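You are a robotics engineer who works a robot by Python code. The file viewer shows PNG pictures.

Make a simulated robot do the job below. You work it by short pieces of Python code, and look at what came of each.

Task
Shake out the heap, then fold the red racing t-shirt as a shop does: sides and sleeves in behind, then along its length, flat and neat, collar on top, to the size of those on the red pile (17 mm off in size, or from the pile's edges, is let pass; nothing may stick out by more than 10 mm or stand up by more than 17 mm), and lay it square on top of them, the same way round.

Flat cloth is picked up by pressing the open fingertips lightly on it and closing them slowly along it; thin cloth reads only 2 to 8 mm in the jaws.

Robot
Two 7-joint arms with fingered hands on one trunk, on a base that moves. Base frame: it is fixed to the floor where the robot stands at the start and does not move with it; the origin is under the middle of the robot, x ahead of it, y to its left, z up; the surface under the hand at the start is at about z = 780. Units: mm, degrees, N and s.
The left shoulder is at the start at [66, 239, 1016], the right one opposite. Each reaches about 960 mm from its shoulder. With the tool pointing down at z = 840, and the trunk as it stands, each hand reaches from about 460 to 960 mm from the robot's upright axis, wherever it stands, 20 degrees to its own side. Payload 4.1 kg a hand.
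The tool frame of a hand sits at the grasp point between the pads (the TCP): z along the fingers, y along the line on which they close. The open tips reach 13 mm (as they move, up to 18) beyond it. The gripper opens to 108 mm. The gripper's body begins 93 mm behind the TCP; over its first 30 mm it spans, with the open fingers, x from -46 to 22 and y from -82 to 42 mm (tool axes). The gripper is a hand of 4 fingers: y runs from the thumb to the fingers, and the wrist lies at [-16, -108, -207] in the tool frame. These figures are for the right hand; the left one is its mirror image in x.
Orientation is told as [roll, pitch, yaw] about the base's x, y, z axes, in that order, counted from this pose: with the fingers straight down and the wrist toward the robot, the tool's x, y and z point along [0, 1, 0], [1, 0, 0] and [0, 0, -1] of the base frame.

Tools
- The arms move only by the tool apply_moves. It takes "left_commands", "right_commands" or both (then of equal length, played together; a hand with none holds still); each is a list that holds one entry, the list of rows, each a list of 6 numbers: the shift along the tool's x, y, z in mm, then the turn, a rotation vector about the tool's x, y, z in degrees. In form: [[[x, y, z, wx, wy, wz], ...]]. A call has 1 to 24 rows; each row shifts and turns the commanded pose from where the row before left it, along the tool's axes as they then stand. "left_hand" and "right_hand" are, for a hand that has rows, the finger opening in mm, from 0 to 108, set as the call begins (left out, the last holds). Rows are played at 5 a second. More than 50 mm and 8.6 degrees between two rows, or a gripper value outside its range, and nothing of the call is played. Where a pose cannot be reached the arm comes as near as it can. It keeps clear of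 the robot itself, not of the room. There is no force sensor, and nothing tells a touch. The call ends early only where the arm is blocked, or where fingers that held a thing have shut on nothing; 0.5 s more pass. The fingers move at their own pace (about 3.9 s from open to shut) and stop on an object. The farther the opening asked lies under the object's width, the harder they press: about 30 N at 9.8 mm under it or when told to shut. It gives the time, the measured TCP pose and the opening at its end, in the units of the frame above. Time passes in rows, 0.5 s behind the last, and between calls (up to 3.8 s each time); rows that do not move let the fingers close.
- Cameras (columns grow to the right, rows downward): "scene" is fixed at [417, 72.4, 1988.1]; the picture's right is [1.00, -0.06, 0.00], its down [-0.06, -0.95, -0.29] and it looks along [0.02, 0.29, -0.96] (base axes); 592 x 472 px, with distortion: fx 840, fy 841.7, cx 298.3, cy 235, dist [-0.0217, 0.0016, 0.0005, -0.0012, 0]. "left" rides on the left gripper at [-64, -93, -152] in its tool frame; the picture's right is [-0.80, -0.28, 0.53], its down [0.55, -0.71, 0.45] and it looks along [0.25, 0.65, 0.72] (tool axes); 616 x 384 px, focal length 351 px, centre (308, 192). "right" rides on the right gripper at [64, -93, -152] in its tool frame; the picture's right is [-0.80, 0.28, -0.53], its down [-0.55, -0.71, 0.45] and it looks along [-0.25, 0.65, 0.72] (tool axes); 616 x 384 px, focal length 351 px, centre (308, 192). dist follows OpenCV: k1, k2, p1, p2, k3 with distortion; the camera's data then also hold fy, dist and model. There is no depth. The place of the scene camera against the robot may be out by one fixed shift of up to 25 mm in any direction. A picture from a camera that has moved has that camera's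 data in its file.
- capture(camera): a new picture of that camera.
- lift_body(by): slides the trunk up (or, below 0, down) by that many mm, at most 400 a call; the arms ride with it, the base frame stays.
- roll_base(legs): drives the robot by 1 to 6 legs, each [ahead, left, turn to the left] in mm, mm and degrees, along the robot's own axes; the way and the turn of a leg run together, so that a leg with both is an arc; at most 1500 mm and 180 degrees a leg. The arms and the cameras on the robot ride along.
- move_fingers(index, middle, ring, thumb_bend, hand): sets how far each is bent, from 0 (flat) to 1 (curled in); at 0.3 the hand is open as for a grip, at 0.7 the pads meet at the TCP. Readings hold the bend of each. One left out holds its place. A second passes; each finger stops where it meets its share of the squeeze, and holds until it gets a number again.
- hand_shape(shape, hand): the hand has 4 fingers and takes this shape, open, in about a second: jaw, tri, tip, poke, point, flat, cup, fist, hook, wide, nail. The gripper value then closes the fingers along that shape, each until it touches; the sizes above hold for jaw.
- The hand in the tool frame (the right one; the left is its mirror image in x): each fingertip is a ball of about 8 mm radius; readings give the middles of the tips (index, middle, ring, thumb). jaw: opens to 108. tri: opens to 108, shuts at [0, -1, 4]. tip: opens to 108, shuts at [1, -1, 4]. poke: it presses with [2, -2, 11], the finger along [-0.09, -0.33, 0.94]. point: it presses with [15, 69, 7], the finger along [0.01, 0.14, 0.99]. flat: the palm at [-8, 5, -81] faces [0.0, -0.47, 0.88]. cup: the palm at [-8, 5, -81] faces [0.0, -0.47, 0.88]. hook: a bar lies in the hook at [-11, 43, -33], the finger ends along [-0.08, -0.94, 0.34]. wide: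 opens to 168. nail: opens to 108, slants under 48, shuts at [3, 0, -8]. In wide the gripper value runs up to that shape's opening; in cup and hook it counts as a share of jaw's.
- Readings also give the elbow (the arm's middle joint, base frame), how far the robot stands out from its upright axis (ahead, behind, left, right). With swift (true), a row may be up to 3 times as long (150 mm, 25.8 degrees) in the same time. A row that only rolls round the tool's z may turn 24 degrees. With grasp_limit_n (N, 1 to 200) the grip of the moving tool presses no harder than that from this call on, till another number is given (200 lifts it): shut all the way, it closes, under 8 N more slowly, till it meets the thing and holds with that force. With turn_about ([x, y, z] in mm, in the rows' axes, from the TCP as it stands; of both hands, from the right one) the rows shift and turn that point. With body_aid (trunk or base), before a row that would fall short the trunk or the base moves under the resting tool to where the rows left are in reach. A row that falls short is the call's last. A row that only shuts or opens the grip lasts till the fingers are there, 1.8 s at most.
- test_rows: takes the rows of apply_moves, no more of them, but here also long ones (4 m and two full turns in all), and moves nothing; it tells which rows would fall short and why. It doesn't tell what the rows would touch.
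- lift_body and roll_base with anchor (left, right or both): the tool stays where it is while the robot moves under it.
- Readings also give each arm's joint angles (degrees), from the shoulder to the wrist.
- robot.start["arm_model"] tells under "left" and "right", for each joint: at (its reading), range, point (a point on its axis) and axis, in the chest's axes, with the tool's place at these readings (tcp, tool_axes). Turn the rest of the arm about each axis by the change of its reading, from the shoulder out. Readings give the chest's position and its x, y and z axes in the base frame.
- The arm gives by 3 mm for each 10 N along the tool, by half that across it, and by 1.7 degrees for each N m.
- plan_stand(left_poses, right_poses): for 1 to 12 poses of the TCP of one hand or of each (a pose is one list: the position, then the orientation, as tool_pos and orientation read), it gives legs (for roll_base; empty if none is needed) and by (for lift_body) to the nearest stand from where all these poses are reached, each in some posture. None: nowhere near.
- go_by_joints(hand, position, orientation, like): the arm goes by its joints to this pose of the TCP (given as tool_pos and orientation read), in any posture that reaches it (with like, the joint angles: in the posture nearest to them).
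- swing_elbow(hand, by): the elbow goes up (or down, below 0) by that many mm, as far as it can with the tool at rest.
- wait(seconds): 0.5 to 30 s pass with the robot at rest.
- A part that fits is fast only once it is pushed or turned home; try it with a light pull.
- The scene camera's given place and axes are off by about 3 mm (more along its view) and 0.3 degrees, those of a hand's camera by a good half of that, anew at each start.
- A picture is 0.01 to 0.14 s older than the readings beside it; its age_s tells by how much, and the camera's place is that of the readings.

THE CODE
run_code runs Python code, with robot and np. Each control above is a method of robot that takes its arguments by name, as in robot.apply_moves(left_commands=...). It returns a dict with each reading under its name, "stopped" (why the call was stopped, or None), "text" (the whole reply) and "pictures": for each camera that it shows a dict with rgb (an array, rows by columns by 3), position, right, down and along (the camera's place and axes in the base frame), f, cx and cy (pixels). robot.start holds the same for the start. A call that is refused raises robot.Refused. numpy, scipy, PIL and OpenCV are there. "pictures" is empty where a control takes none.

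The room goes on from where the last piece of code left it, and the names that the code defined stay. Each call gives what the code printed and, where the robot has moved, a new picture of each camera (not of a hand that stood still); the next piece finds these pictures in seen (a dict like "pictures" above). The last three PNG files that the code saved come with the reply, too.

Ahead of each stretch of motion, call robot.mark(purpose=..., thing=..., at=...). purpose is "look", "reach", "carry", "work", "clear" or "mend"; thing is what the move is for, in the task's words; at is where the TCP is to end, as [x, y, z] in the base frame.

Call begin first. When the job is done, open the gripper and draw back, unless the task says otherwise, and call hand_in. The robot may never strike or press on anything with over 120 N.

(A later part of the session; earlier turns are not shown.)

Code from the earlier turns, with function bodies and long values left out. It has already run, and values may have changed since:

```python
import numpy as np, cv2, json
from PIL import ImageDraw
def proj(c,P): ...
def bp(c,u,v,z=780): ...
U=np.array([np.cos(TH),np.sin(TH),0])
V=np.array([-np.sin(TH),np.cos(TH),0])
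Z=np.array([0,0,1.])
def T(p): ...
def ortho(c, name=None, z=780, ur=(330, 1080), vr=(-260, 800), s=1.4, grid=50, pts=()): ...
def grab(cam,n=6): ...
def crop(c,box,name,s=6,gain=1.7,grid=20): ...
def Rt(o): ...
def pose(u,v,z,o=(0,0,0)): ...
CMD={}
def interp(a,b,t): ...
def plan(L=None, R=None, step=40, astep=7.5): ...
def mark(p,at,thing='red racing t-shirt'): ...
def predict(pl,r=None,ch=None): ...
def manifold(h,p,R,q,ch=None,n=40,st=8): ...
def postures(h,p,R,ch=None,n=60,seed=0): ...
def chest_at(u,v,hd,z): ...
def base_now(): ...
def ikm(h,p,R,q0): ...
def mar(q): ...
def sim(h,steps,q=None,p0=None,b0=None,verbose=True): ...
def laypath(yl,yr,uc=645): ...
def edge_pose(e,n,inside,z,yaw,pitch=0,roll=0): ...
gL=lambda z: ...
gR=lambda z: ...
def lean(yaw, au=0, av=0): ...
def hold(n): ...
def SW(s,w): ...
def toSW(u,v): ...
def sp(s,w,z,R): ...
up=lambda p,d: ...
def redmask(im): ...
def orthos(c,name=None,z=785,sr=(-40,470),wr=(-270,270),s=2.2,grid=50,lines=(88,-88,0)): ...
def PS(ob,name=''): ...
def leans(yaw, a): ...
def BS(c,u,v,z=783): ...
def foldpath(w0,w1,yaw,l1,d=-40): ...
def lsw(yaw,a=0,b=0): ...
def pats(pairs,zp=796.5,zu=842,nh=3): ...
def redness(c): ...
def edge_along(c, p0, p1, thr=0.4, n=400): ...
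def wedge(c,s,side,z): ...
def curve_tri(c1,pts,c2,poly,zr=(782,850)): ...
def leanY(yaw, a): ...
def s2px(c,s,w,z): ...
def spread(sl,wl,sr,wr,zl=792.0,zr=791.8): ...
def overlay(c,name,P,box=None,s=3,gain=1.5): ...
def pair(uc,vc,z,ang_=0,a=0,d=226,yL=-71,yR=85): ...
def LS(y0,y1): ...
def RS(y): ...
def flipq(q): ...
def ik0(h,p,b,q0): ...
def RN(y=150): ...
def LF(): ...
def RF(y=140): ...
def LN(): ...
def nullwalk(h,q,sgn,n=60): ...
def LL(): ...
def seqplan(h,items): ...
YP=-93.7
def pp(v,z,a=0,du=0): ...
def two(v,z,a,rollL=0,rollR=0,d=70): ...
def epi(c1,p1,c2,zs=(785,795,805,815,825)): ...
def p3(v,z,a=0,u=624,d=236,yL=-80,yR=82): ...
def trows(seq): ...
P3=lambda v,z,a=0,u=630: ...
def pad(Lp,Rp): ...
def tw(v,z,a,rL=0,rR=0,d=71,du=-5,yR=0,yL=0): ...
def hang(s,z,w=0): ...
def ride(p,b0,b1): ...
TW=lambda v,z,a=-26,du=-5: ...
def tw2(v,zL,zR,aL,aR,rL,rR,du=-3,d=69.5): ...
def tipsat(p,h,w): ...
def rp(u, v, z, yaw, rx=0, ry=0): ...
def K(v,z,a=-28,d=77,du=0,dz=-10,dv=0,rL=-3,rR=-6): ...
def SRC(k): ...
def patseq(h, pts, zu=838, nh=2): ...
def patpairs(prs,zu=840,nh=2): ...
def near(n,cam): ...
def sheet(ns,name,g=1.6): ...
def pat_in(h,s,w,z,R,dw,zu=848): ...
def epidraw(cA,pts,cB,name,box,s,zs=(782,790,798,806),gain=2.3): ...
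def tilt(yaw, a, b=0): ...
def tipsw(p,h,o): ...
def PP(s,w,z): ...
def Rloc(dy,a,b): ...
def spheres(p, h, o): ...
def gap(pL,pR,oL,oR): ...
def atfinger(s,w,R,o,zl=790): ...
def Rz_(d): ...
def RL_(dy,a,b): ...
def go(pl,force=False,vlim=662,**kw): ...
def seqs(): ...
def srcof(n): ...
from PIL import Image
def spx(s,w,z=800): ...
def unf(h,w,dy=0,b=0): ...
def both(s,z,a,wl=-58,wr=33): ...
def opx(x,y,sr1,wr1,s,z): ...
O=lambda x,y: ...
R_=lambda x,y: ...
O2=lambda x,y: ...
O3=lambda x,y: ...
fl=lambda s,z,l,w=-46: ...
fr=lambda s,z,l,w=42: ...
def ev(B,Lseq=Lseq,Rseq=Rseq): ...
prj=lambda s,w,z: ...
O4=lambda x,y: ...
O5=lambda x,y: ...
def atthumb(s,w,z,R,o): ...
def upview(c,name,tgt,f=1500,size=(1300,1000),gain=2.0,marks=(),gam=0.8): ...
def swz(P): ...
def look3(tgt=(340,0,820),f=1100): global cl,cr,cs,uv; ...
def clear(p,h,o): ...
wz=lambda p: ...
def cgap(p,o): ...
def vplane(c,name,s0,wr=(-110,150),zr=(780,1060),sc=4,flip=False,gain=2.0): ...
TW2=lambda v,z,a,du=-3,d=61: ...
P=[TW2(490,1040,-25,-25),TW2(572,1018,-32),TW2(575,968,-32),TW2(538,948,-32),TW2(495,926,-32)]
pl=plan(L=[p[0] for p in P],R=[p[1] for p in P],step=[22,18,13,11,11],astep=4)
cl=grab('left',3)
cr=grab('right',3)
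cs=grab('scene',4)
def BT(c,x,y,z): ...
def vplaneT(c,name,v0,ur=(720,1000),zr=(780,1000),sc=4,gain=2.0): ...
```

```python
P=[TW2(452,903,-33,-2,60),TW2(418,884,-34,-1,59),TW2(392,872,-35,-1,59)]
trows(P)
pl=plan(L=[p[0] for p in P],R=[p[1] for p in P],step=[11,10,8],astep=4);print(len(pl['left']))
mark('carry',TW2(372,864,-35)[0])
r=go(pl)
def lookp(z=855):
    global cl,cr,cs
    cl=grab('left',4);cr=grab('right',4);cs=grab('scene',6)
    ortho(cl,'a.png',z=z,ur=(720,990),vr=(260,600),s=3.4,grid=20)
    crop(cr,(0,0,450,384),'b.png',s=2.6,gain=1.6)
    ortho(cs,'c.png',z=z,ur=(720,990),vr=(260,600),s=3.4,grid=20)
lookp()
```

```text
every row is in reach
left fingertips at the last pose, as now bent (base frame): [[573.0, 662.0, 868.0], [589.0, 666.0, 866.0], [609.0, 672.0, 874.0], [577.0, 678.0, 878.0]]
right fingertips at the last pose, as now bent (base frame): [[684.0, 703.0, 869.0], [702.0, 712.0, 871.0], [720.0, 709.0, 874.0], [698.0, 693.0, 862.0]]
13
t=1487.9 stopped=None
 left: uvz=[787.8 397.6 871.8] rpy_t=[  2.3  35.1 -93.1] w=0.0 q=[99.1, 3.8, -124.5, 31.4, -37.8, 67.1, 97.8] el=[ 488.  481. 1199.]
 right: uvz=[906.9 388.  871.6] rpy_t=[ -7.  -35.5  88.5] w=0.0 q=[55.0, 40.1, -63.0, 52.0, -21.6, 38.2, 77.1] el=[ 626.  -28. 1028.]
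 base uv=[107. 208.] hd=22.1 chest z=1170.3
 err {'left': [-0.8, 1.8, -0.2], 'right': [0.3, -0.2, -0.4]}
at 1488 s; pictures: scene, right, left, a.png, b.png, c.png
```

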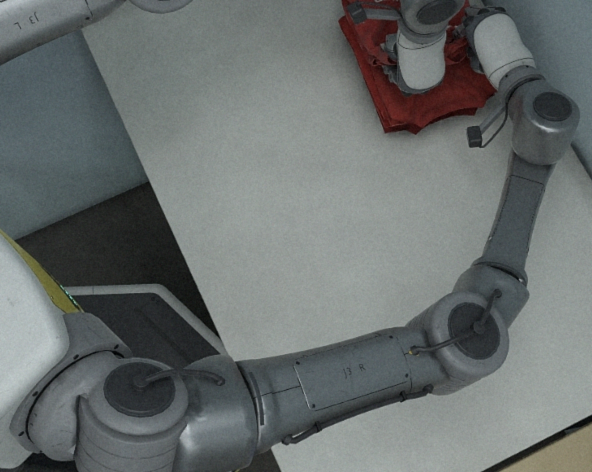

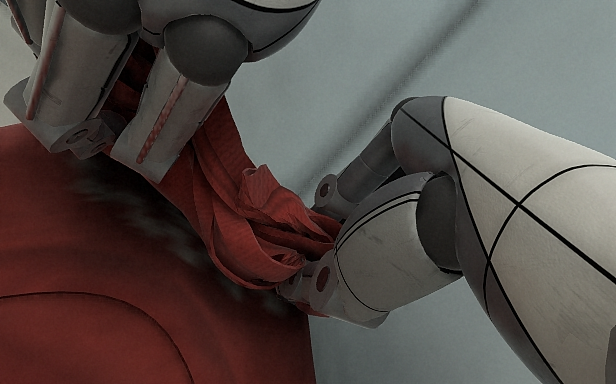

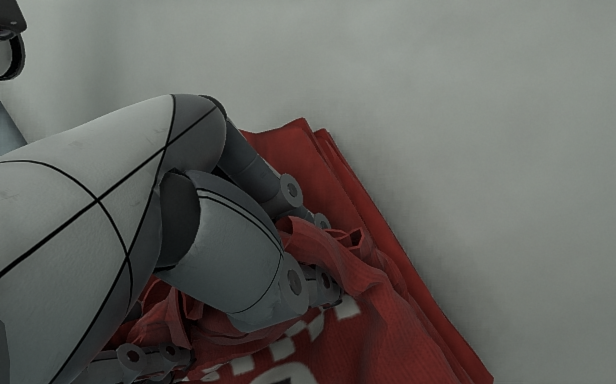

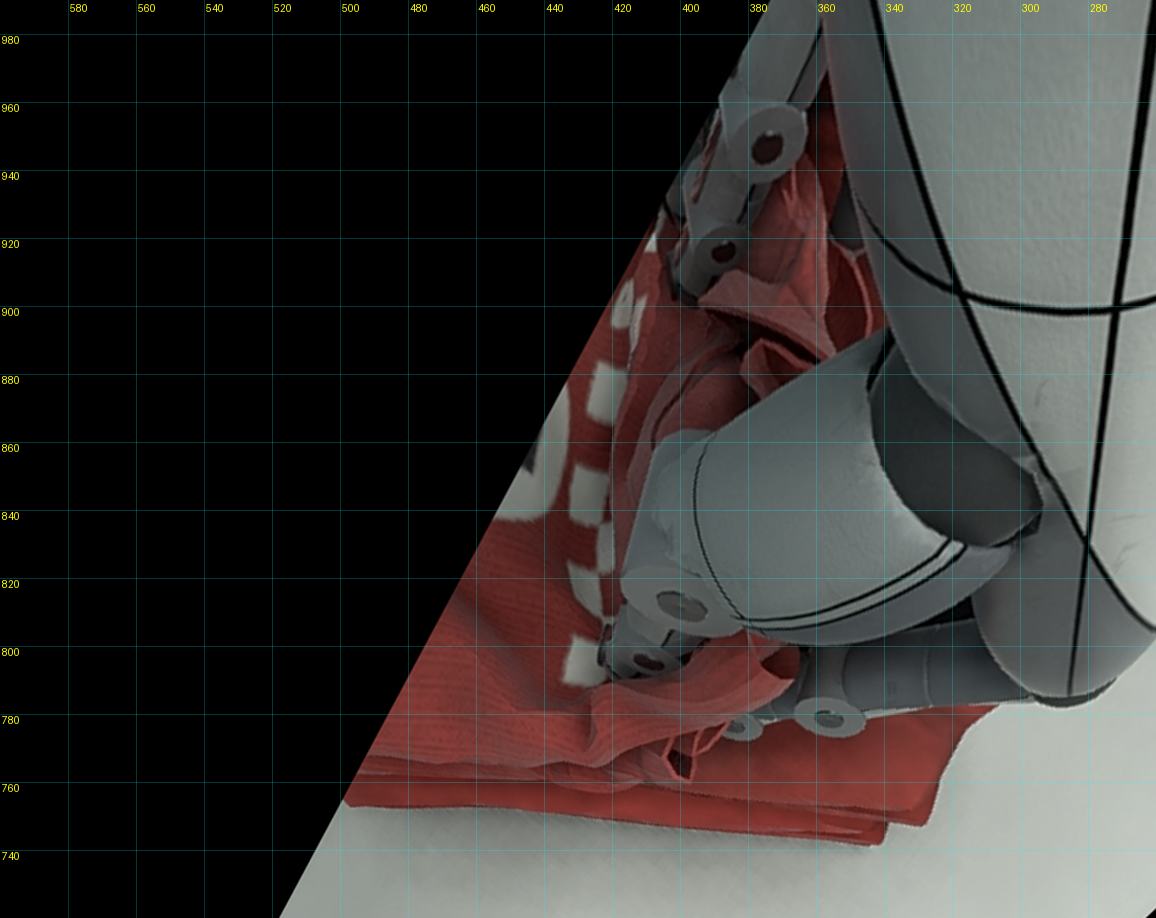

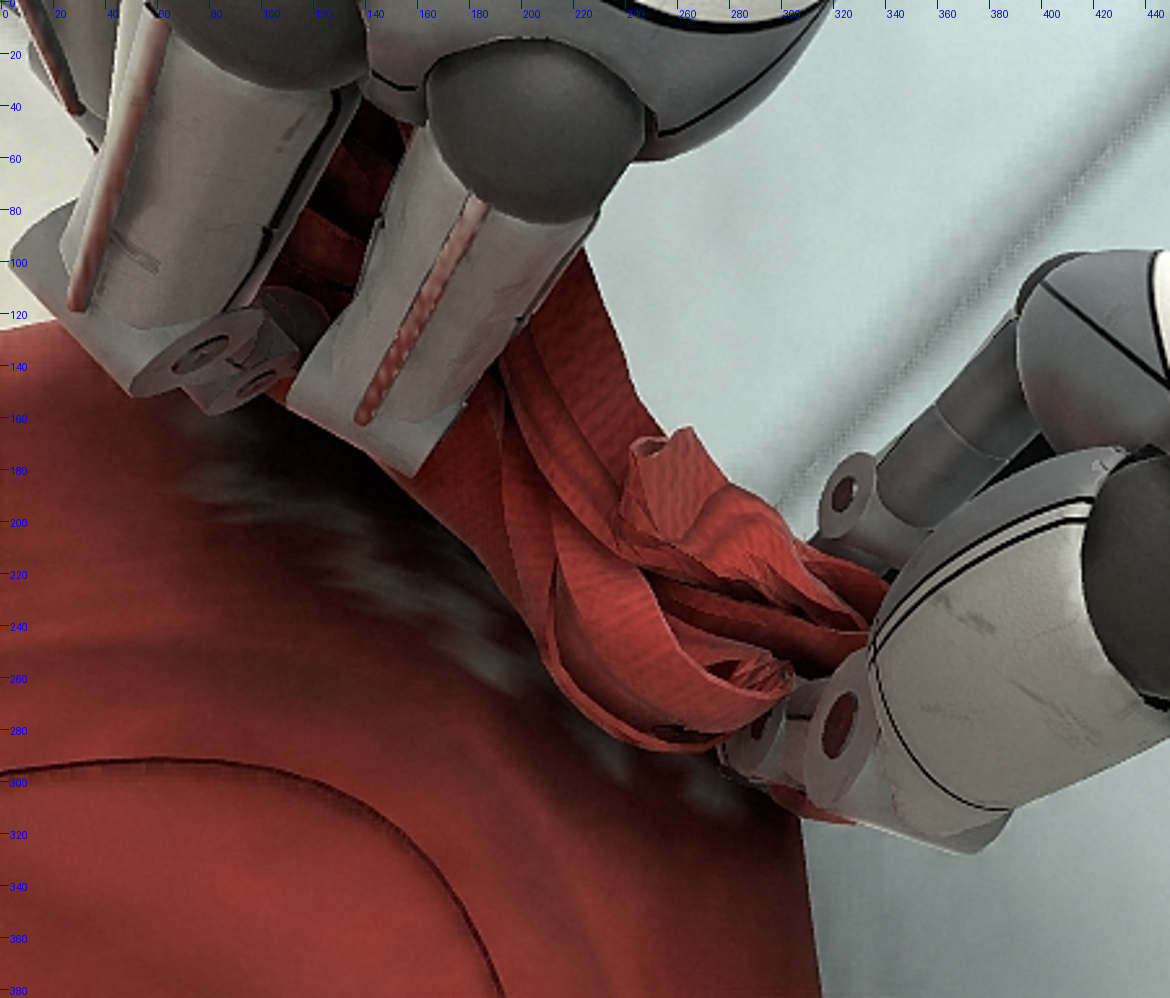

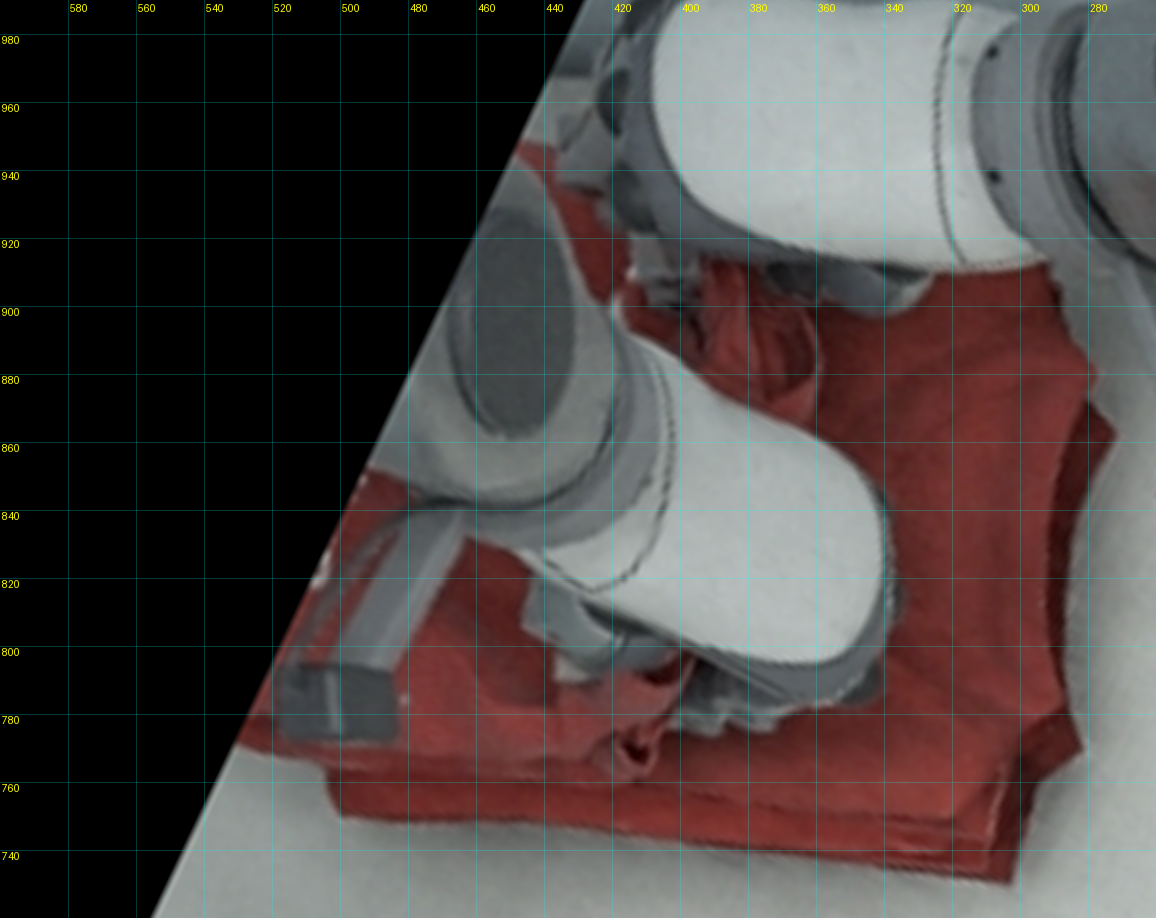

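```python
print([BT(cs,*p,836) for p in [(383,52),(420,45),(458,32),(410,20),(407,3),(413,38),(418,116),(478,97),(386,108),(440,74)]])
def TL(u,v,z,a,r=-4,y=0): return pose(u,v,z,lean(YP+y,r,a))
def TR(u,v,z,a,r=-8,y=0): return pose(u,v,z,lean(YP+180+y,r,a))
def tipsT(p,h,o):
    t=np.array([[9,8+o*53/108,4],[-10,8+o*54/108,4],[-28,8+o*54/108,0],[1-8*o/108,-9-o*52/108,3-o/108]],float)
    if h=='left': t[:,0]*=-1
    return [T(p[0]+p[1]@x).round(0).tolist() for x in t]
F=(TL(785.5,385,863,-38,-2),TR(903.5,377,866,-38,-6))
O_=(TL(786,396,873,-38,-2),TR(904,388,875,-38,-6))
Wd=[(TL(784,360,871,-33,-2,3),TR(902,352,873,-35,-5)),(TL(782,325,869,-27,-2,6),TR(900,317,871,-30,-4)),(TL(780,288,868,-22,-2,8),TR(898,280,870,-26,-4))]
print(tipsT(F[0],'left',0),tipsT(F[1],'right',0))
for p in [O_]+Wd: print(tipsT(p[0],'left',34),tipsT(p[1],'right',34),gap(*p,34,34))
trows([F,O_]+Wd)
```

```text
[[795.0, 431.0], [852.0, 417.0], [917.0, 412.0], [859.0, 463.0], [869.0, 492.0], [848.0, 433.0], [793.0, 312.0], [891.0, 301.0], [756.0, 345.0], [857.0, 360.0]]
[[776.0, 382.0, 855.0], [795.0, 381.0, 855.0], [813.0, 377.0, 858.0], [785.0, 394.0, 866.0]] [[895.0, 386.0, 867.0], [914.0, 385.0, 868.0], [932.0, 381.0, 873.0], [903.0, 372.0, 858.0]]
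[[776.0, 380.0, 855.0], [795.0, 378.0, 854.0], [813.0, 375.0, 857.0], [789.0, 417.0, 887.0]] [[896.0, 411.0, 887.0], [915.0, 409.0, 888.0], [933.0, 405.0, 892.0], [905.0, 370.0, 857.0]] (35, 28, 27)
[[775.0, 342.0, 854.0], [794.0, 341.0, 854.0], [812.0, 338.0, 858.0], [786.0, 383.0, 883.0]] [[894.0, 375.0, 884.0], [913.0, 374.0, 885.0], [931.0, 370.0, 889.0], [903.0, 333.0, 856.0]] (37, 28, 27)
[[774.0, 305.0, 854.0], [793.0, 305.0, 855.0], [811.0, 304.0, 859.0], [782.0, 349.0, 878.0]] [[892.0, 341.0, 880.0], [911.0, 340.0, 880.0], [929.0, 337.0, 885.0], [901.0, 296.0, 856.0]] (39, 28, 27)
[[773.0, 266.0, 855.0], [792.0, 267.0, 856.0], [810.0, 267.0, 860.0], [780.0, 313.0, 875.0]] [[891.0, 305.0, 877.0], [909.0, 303.0, 878.0], [927.0, 300.0, 882.0], [898.0, 258.0, 856.0]] (39, 28, 27)
every row is in reach
left fingertips at the last pose, as now bent (base frame): [[606.0, 557.0, 863.0], [621.0, 563.0, 863.0], [638.0, 574.0, 871.0], [607.0, 575.0, 870.0]]
right fingertips at the last pose, as now bent (base frame): [[716.0, 599.0, 867.0], [735.0, 608.0, 867.0], [753.0, 606.0, 871.0], [731.0, 588.0, 861.0]]
at 1488 s; pictures: scene
```

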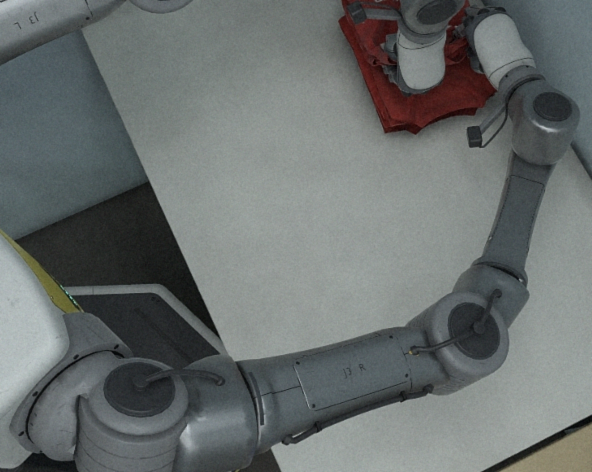

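```python
mark('carry',F[0])
r=go(plan(L=[F[0]],R=[F[1]],step=5,astep=2))
lookp()
crop(cs,(320,0,520,150),'b.png',s=6,gain=1.8,grid=10)
```

```text
t=1489.2 stopped=None
 left: uvz=[785.8 386.7 863.3] rpy_t=[ -0.4  38.2 -93.8] w=0.0 q=[97.0, -2.0, -127.2, 22.2, -37.5, 72.7, 98.0] el=[ 488.  450. 1173.]
 right: uvz=[904.2 377.3 866.5] rpy_t=[ -4.3 -38.5  87.7] w=0.0 q=[53.0, 39.5, -60.8, 50.3, -19.0, 42.0, 74.8] el=[ 621.  -30. 1016.]
 base uv=[107. 208.] hd=22.1 chest z=1170.3
 err {'left': [0.3, 1.7, 0.3], 'right': [0.7, 0.3, 0.5]}
at 1496 s; pictures: scene, right, left, a.png, c.png, b.png
```

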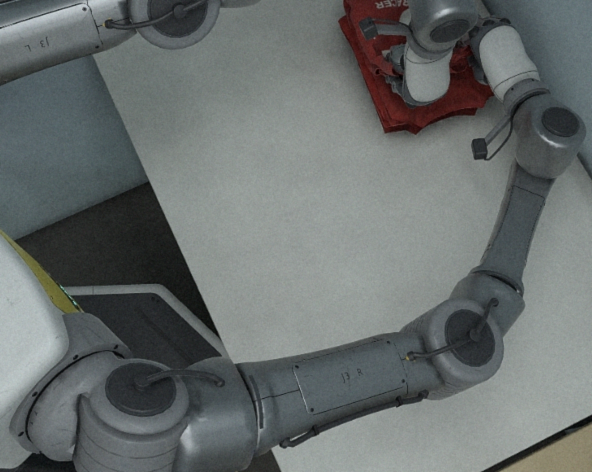

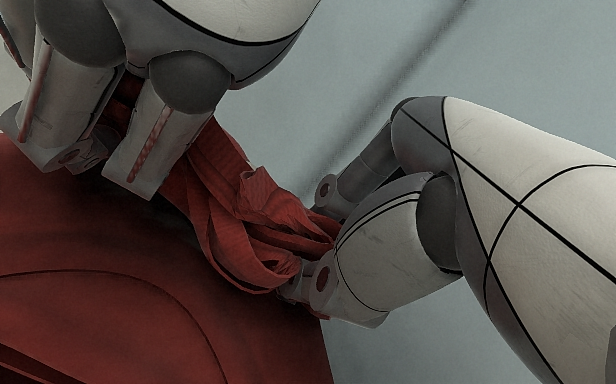

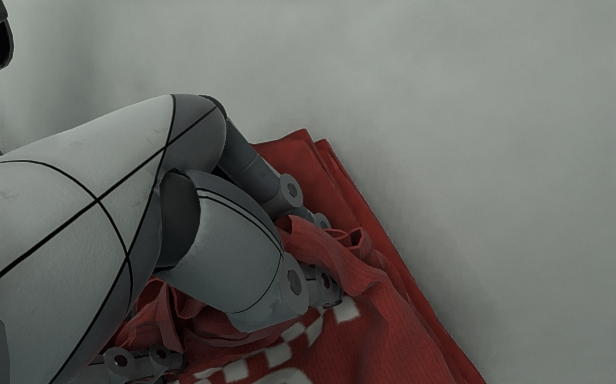

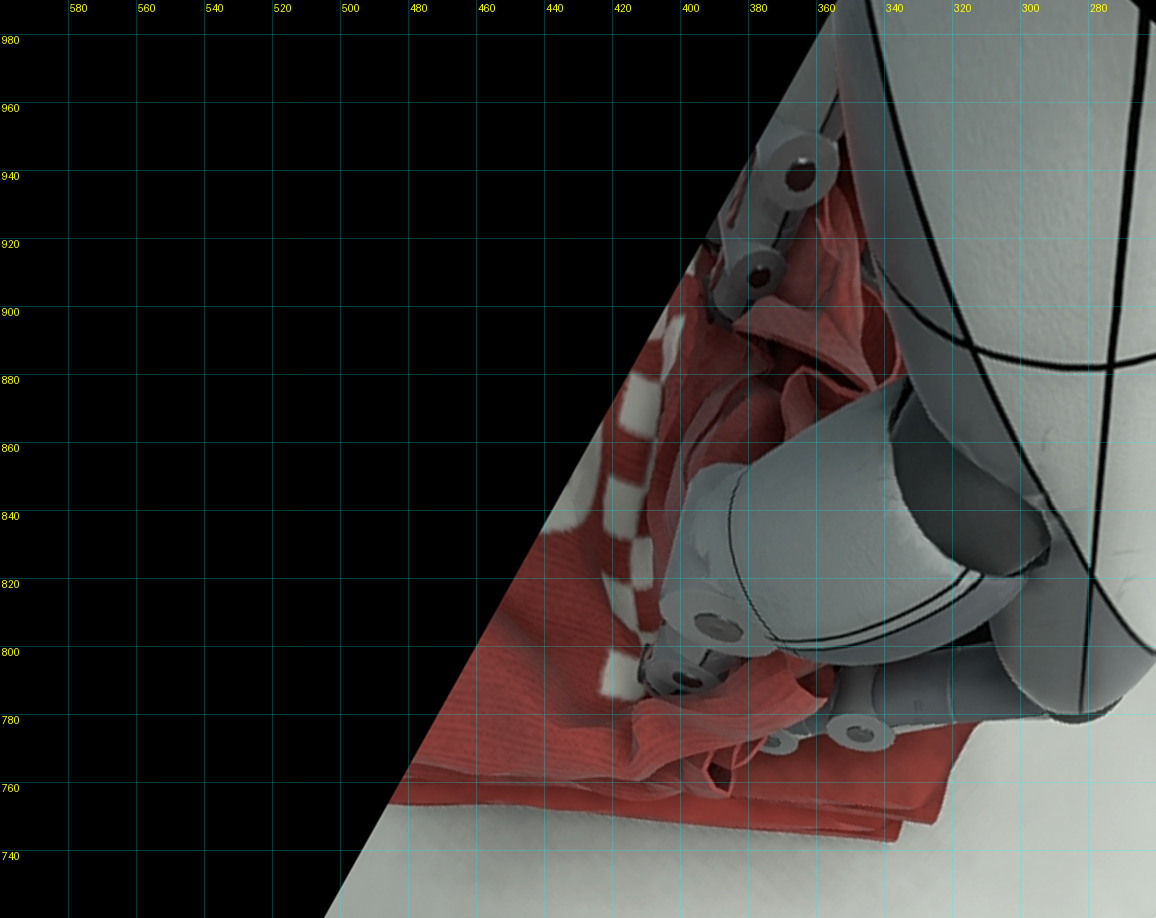

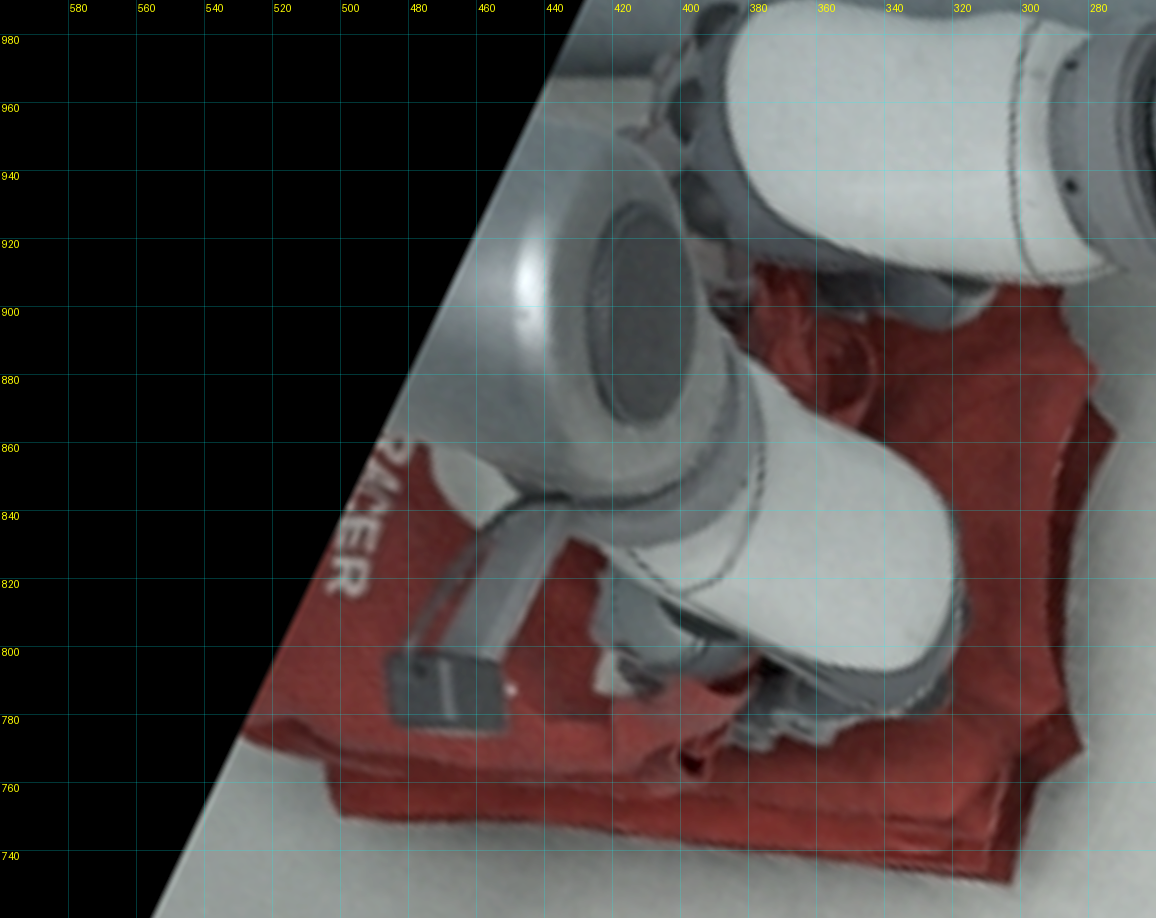

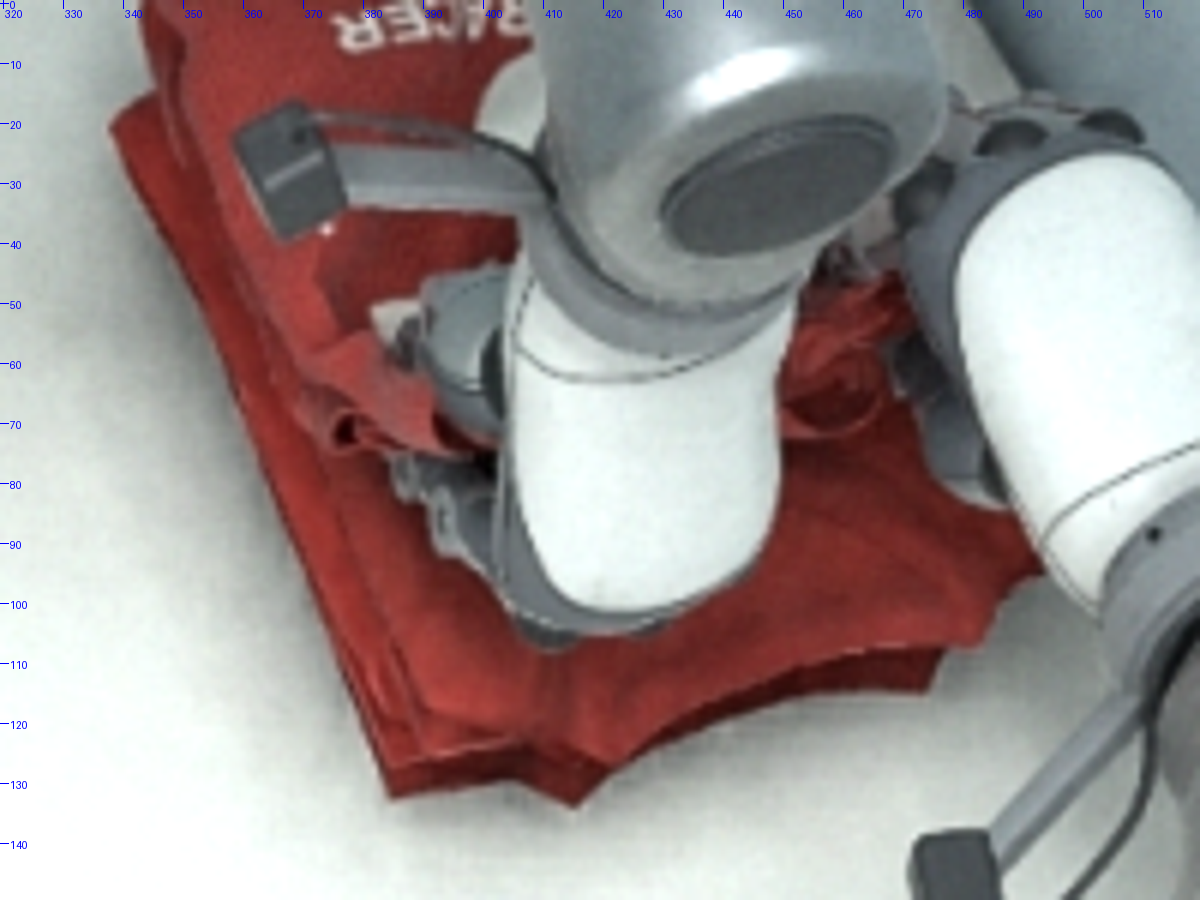

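```python
O_=(TL(785.7,392,873,-38,-2),TR(903.7,385,875.5,-38,-6))
Wd=[(TL(784,360,871.5,-35,-2,2),TR(902,353,874,-36,-5)),(TL(782,325,870,-29,-2,5),TR(900,318,872,-32,-4)),(TL(780,288,868,-23,-2,8),TR(898,280,870,-27,-4))]
pl={h:[interp(CMD[h],O_[i],(j+1)/6) for j in range(6)] for i,h in enumerate(('left','right'))}
sv=dict(CMD);CMD['left'],CMD['right']=O_;p2=plan(L=[Wd[0][0]],R=[Wd[0][1]],step=7);CMD.update(sv)
pl={h:pl[h]+[O_[i]]+p2[h] for i,h in enumerate(('left','right'))}
mark('clear',Wd[-1][0])
r=go(pl,lw=34,rw=34)
lookp()
```

```text
t=1499.1 stopped=None
 left: uvz=[782.9 362.2 871.7] rpy_t=[  0.9  35.2 -91.5] w=34.9 q=[97.5, -0.3, -118.5, 25.9, -43.8, 71.5, 102.5] el=[ 488.  456. 1182.]
 right: uvz=[901.6 353.7 874. ] rpy_t=[ -3.  -36.4  87.4] w=34.6 q=[53.3, 43.4, -62.2, 53.5, -20.1, 42.5, 78.4] el=[ 623.  -52. 1029.]
 base uv=[107. 208.] hd=22.1 chest z=1169.5
 err {'left': [-1.1, 2.2, 0.2], 'right': [-0.4, 0.7, 0.0]}
at 1499 s; pictures: scene, right, left, a.png, b.png, c.png
```

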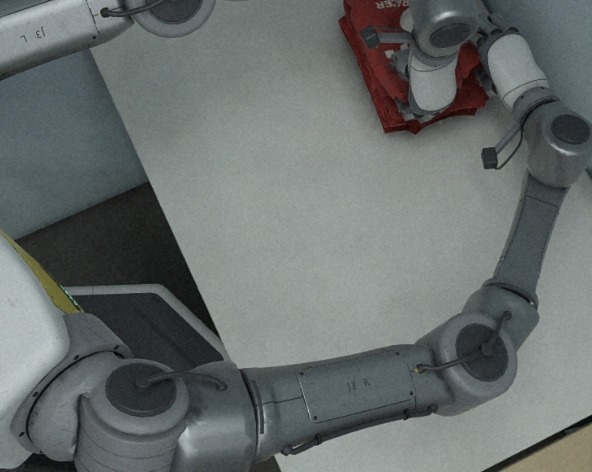

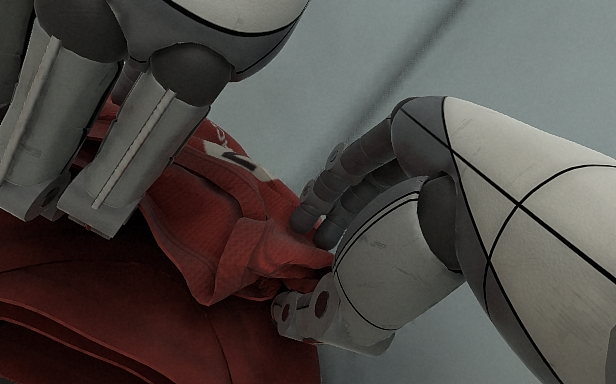

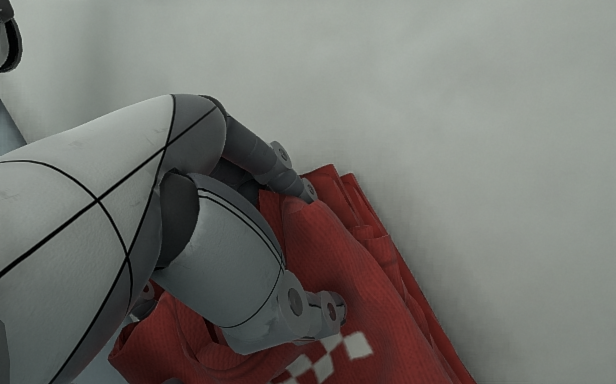

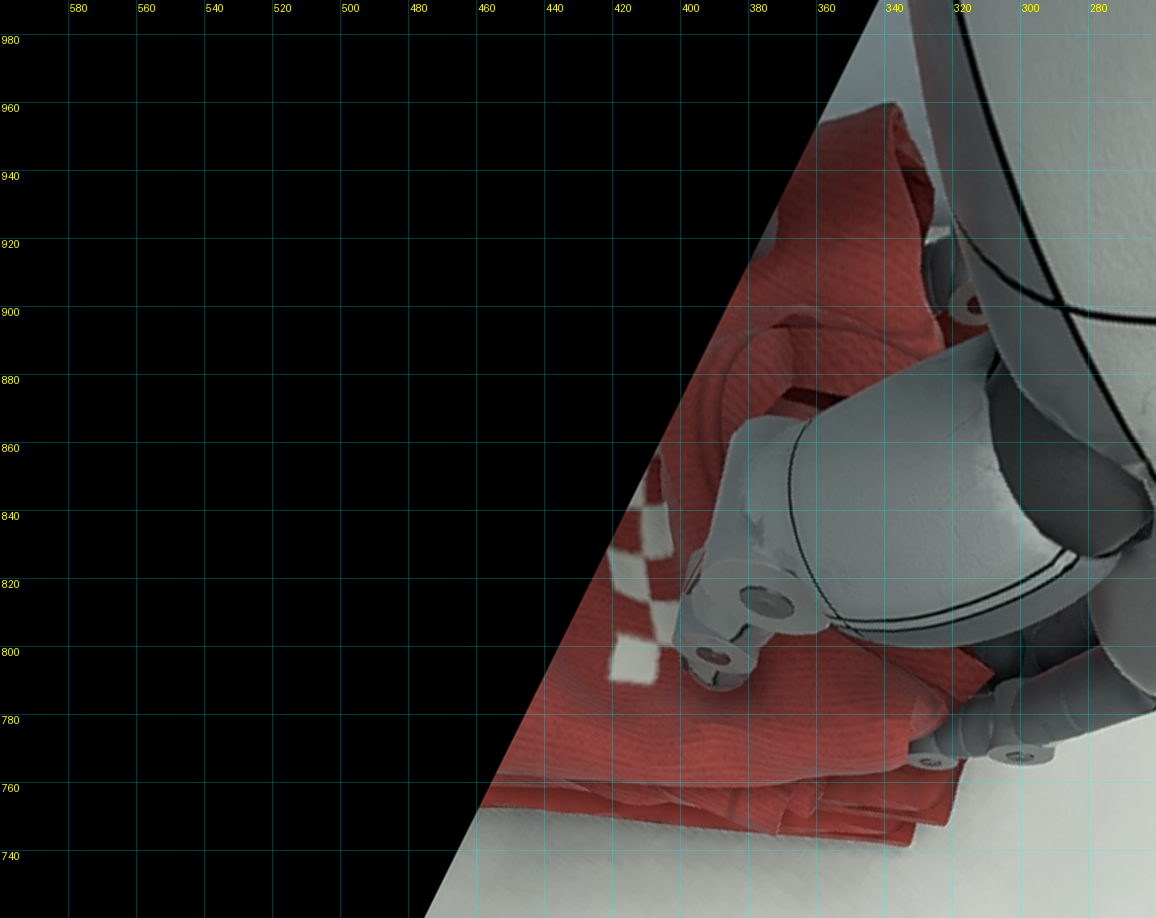

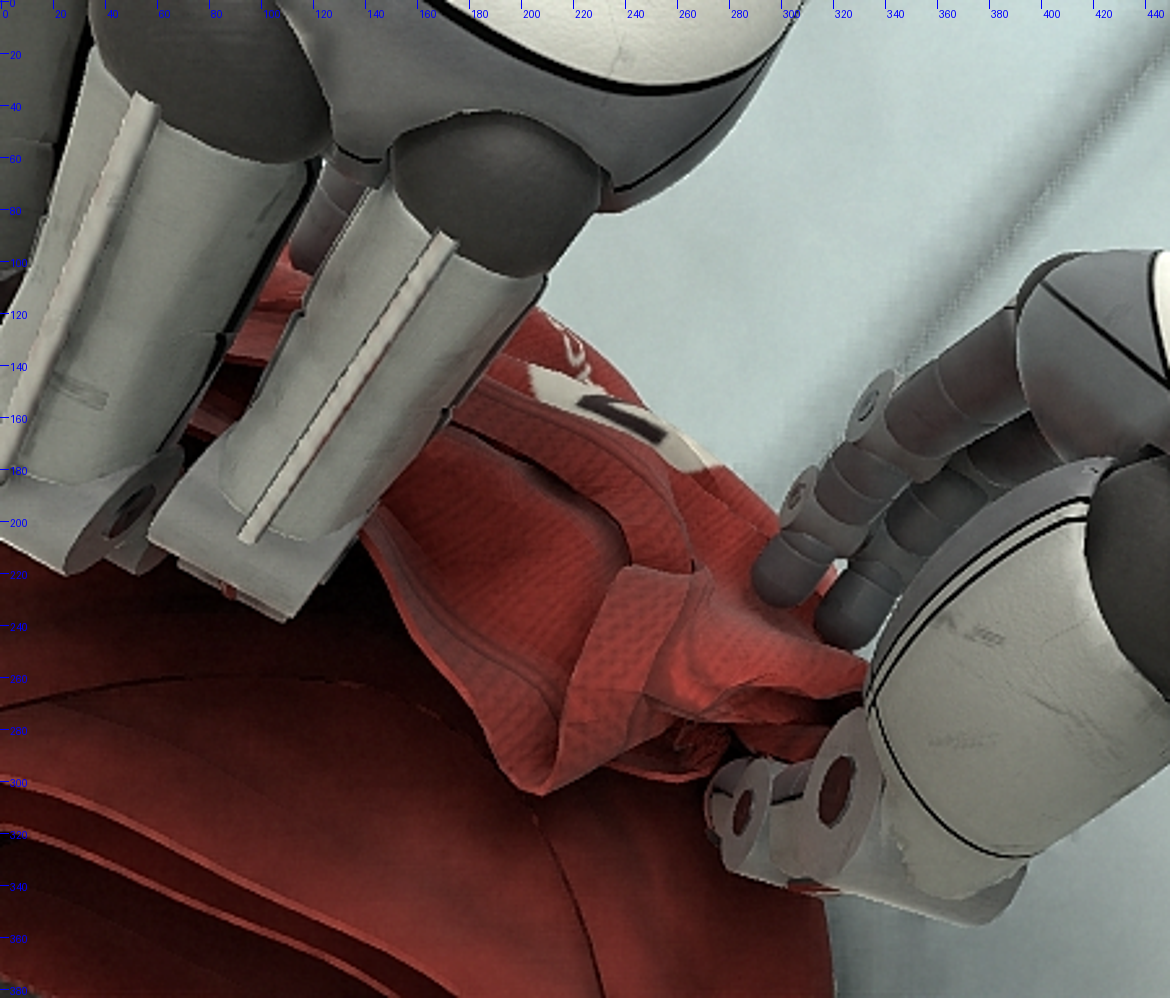

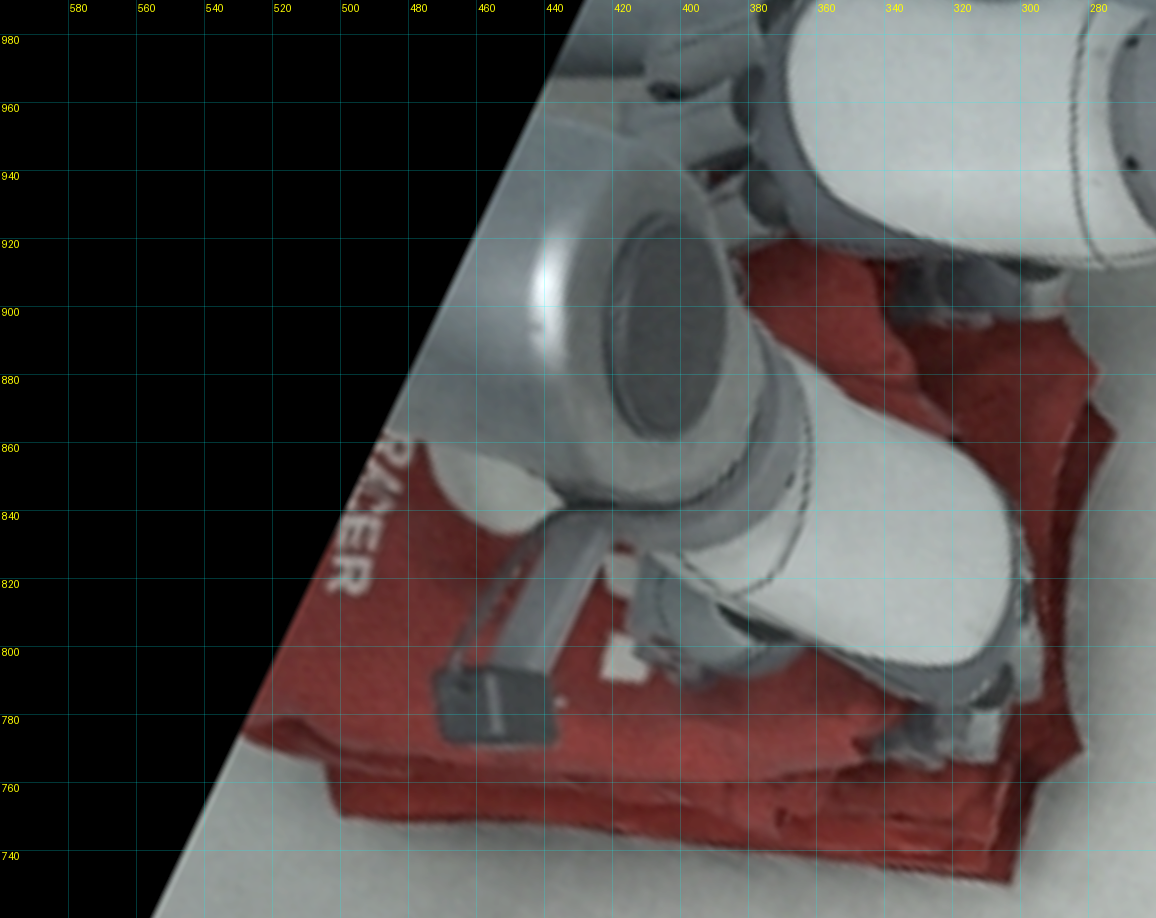

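```python
E=[(TL(770,272,895,-15,-4,12),TR(896,262,900,-22,-4)),(TL(730,275,950,-4,-8,18),TR(900,250,965,-14,-6))]
seq=Wd[1:]+E
trows(seq);print([gap(*p,34,34) for p in seq])
mark('clear',E[-1][0])
r=go(plan(L=[p[0] for p in seq],R=[p[1] for p in seq],step=[8,9,14,18],astep=4))
lookp(852)
```

```text
every row is in reach
left fingertips at the last pose, as now bent (base frame): [[581.0, 506.0, 944.0], [595.0, 516.0, 947.0], [610.0, 526.0, 954.0], [558.0, 553.0, 948.0]]
right fingertips at the last pose, as now bent (base frame): [[725.0, 591.0, 966.0], [742.0, 596.0, 968.0], [759.0, 601.0, 973.0], [750.0, 548.0, 956.0]]
[(38, 28, 27), (39, 28, 27), (52, 28, 27), (101, 20, 6)]
t=1503.9 stopped=None
 left: uvz=[728.5 278.  950.6] rpy_t=[  8.7   1.6 -75.5] w=34.9 q=[100.2, 24.7, -102.7, 73.3, -44.4, 35.4, 124.9] el=[ 456.  599. 1258.]
 right: uvz=[899.2 250.7 965.1] rpy_t=[ -5.2 -14.2  86.9] w=34.6 q=[70.5, 63.5, -79.1, 67.4, -36.1, 44.5, 105.1] el=[ 632. -126. 1173.]
 base uv=[107. 208.] hd=22.1 chest z=1169.5
 err {'left': [-1.5, 3.0, 0.6], 'right': [-0.8, 0.7, 0.1]}
at 1504 s; pictures: scene, right, left, a.png, b.png, c.png
```

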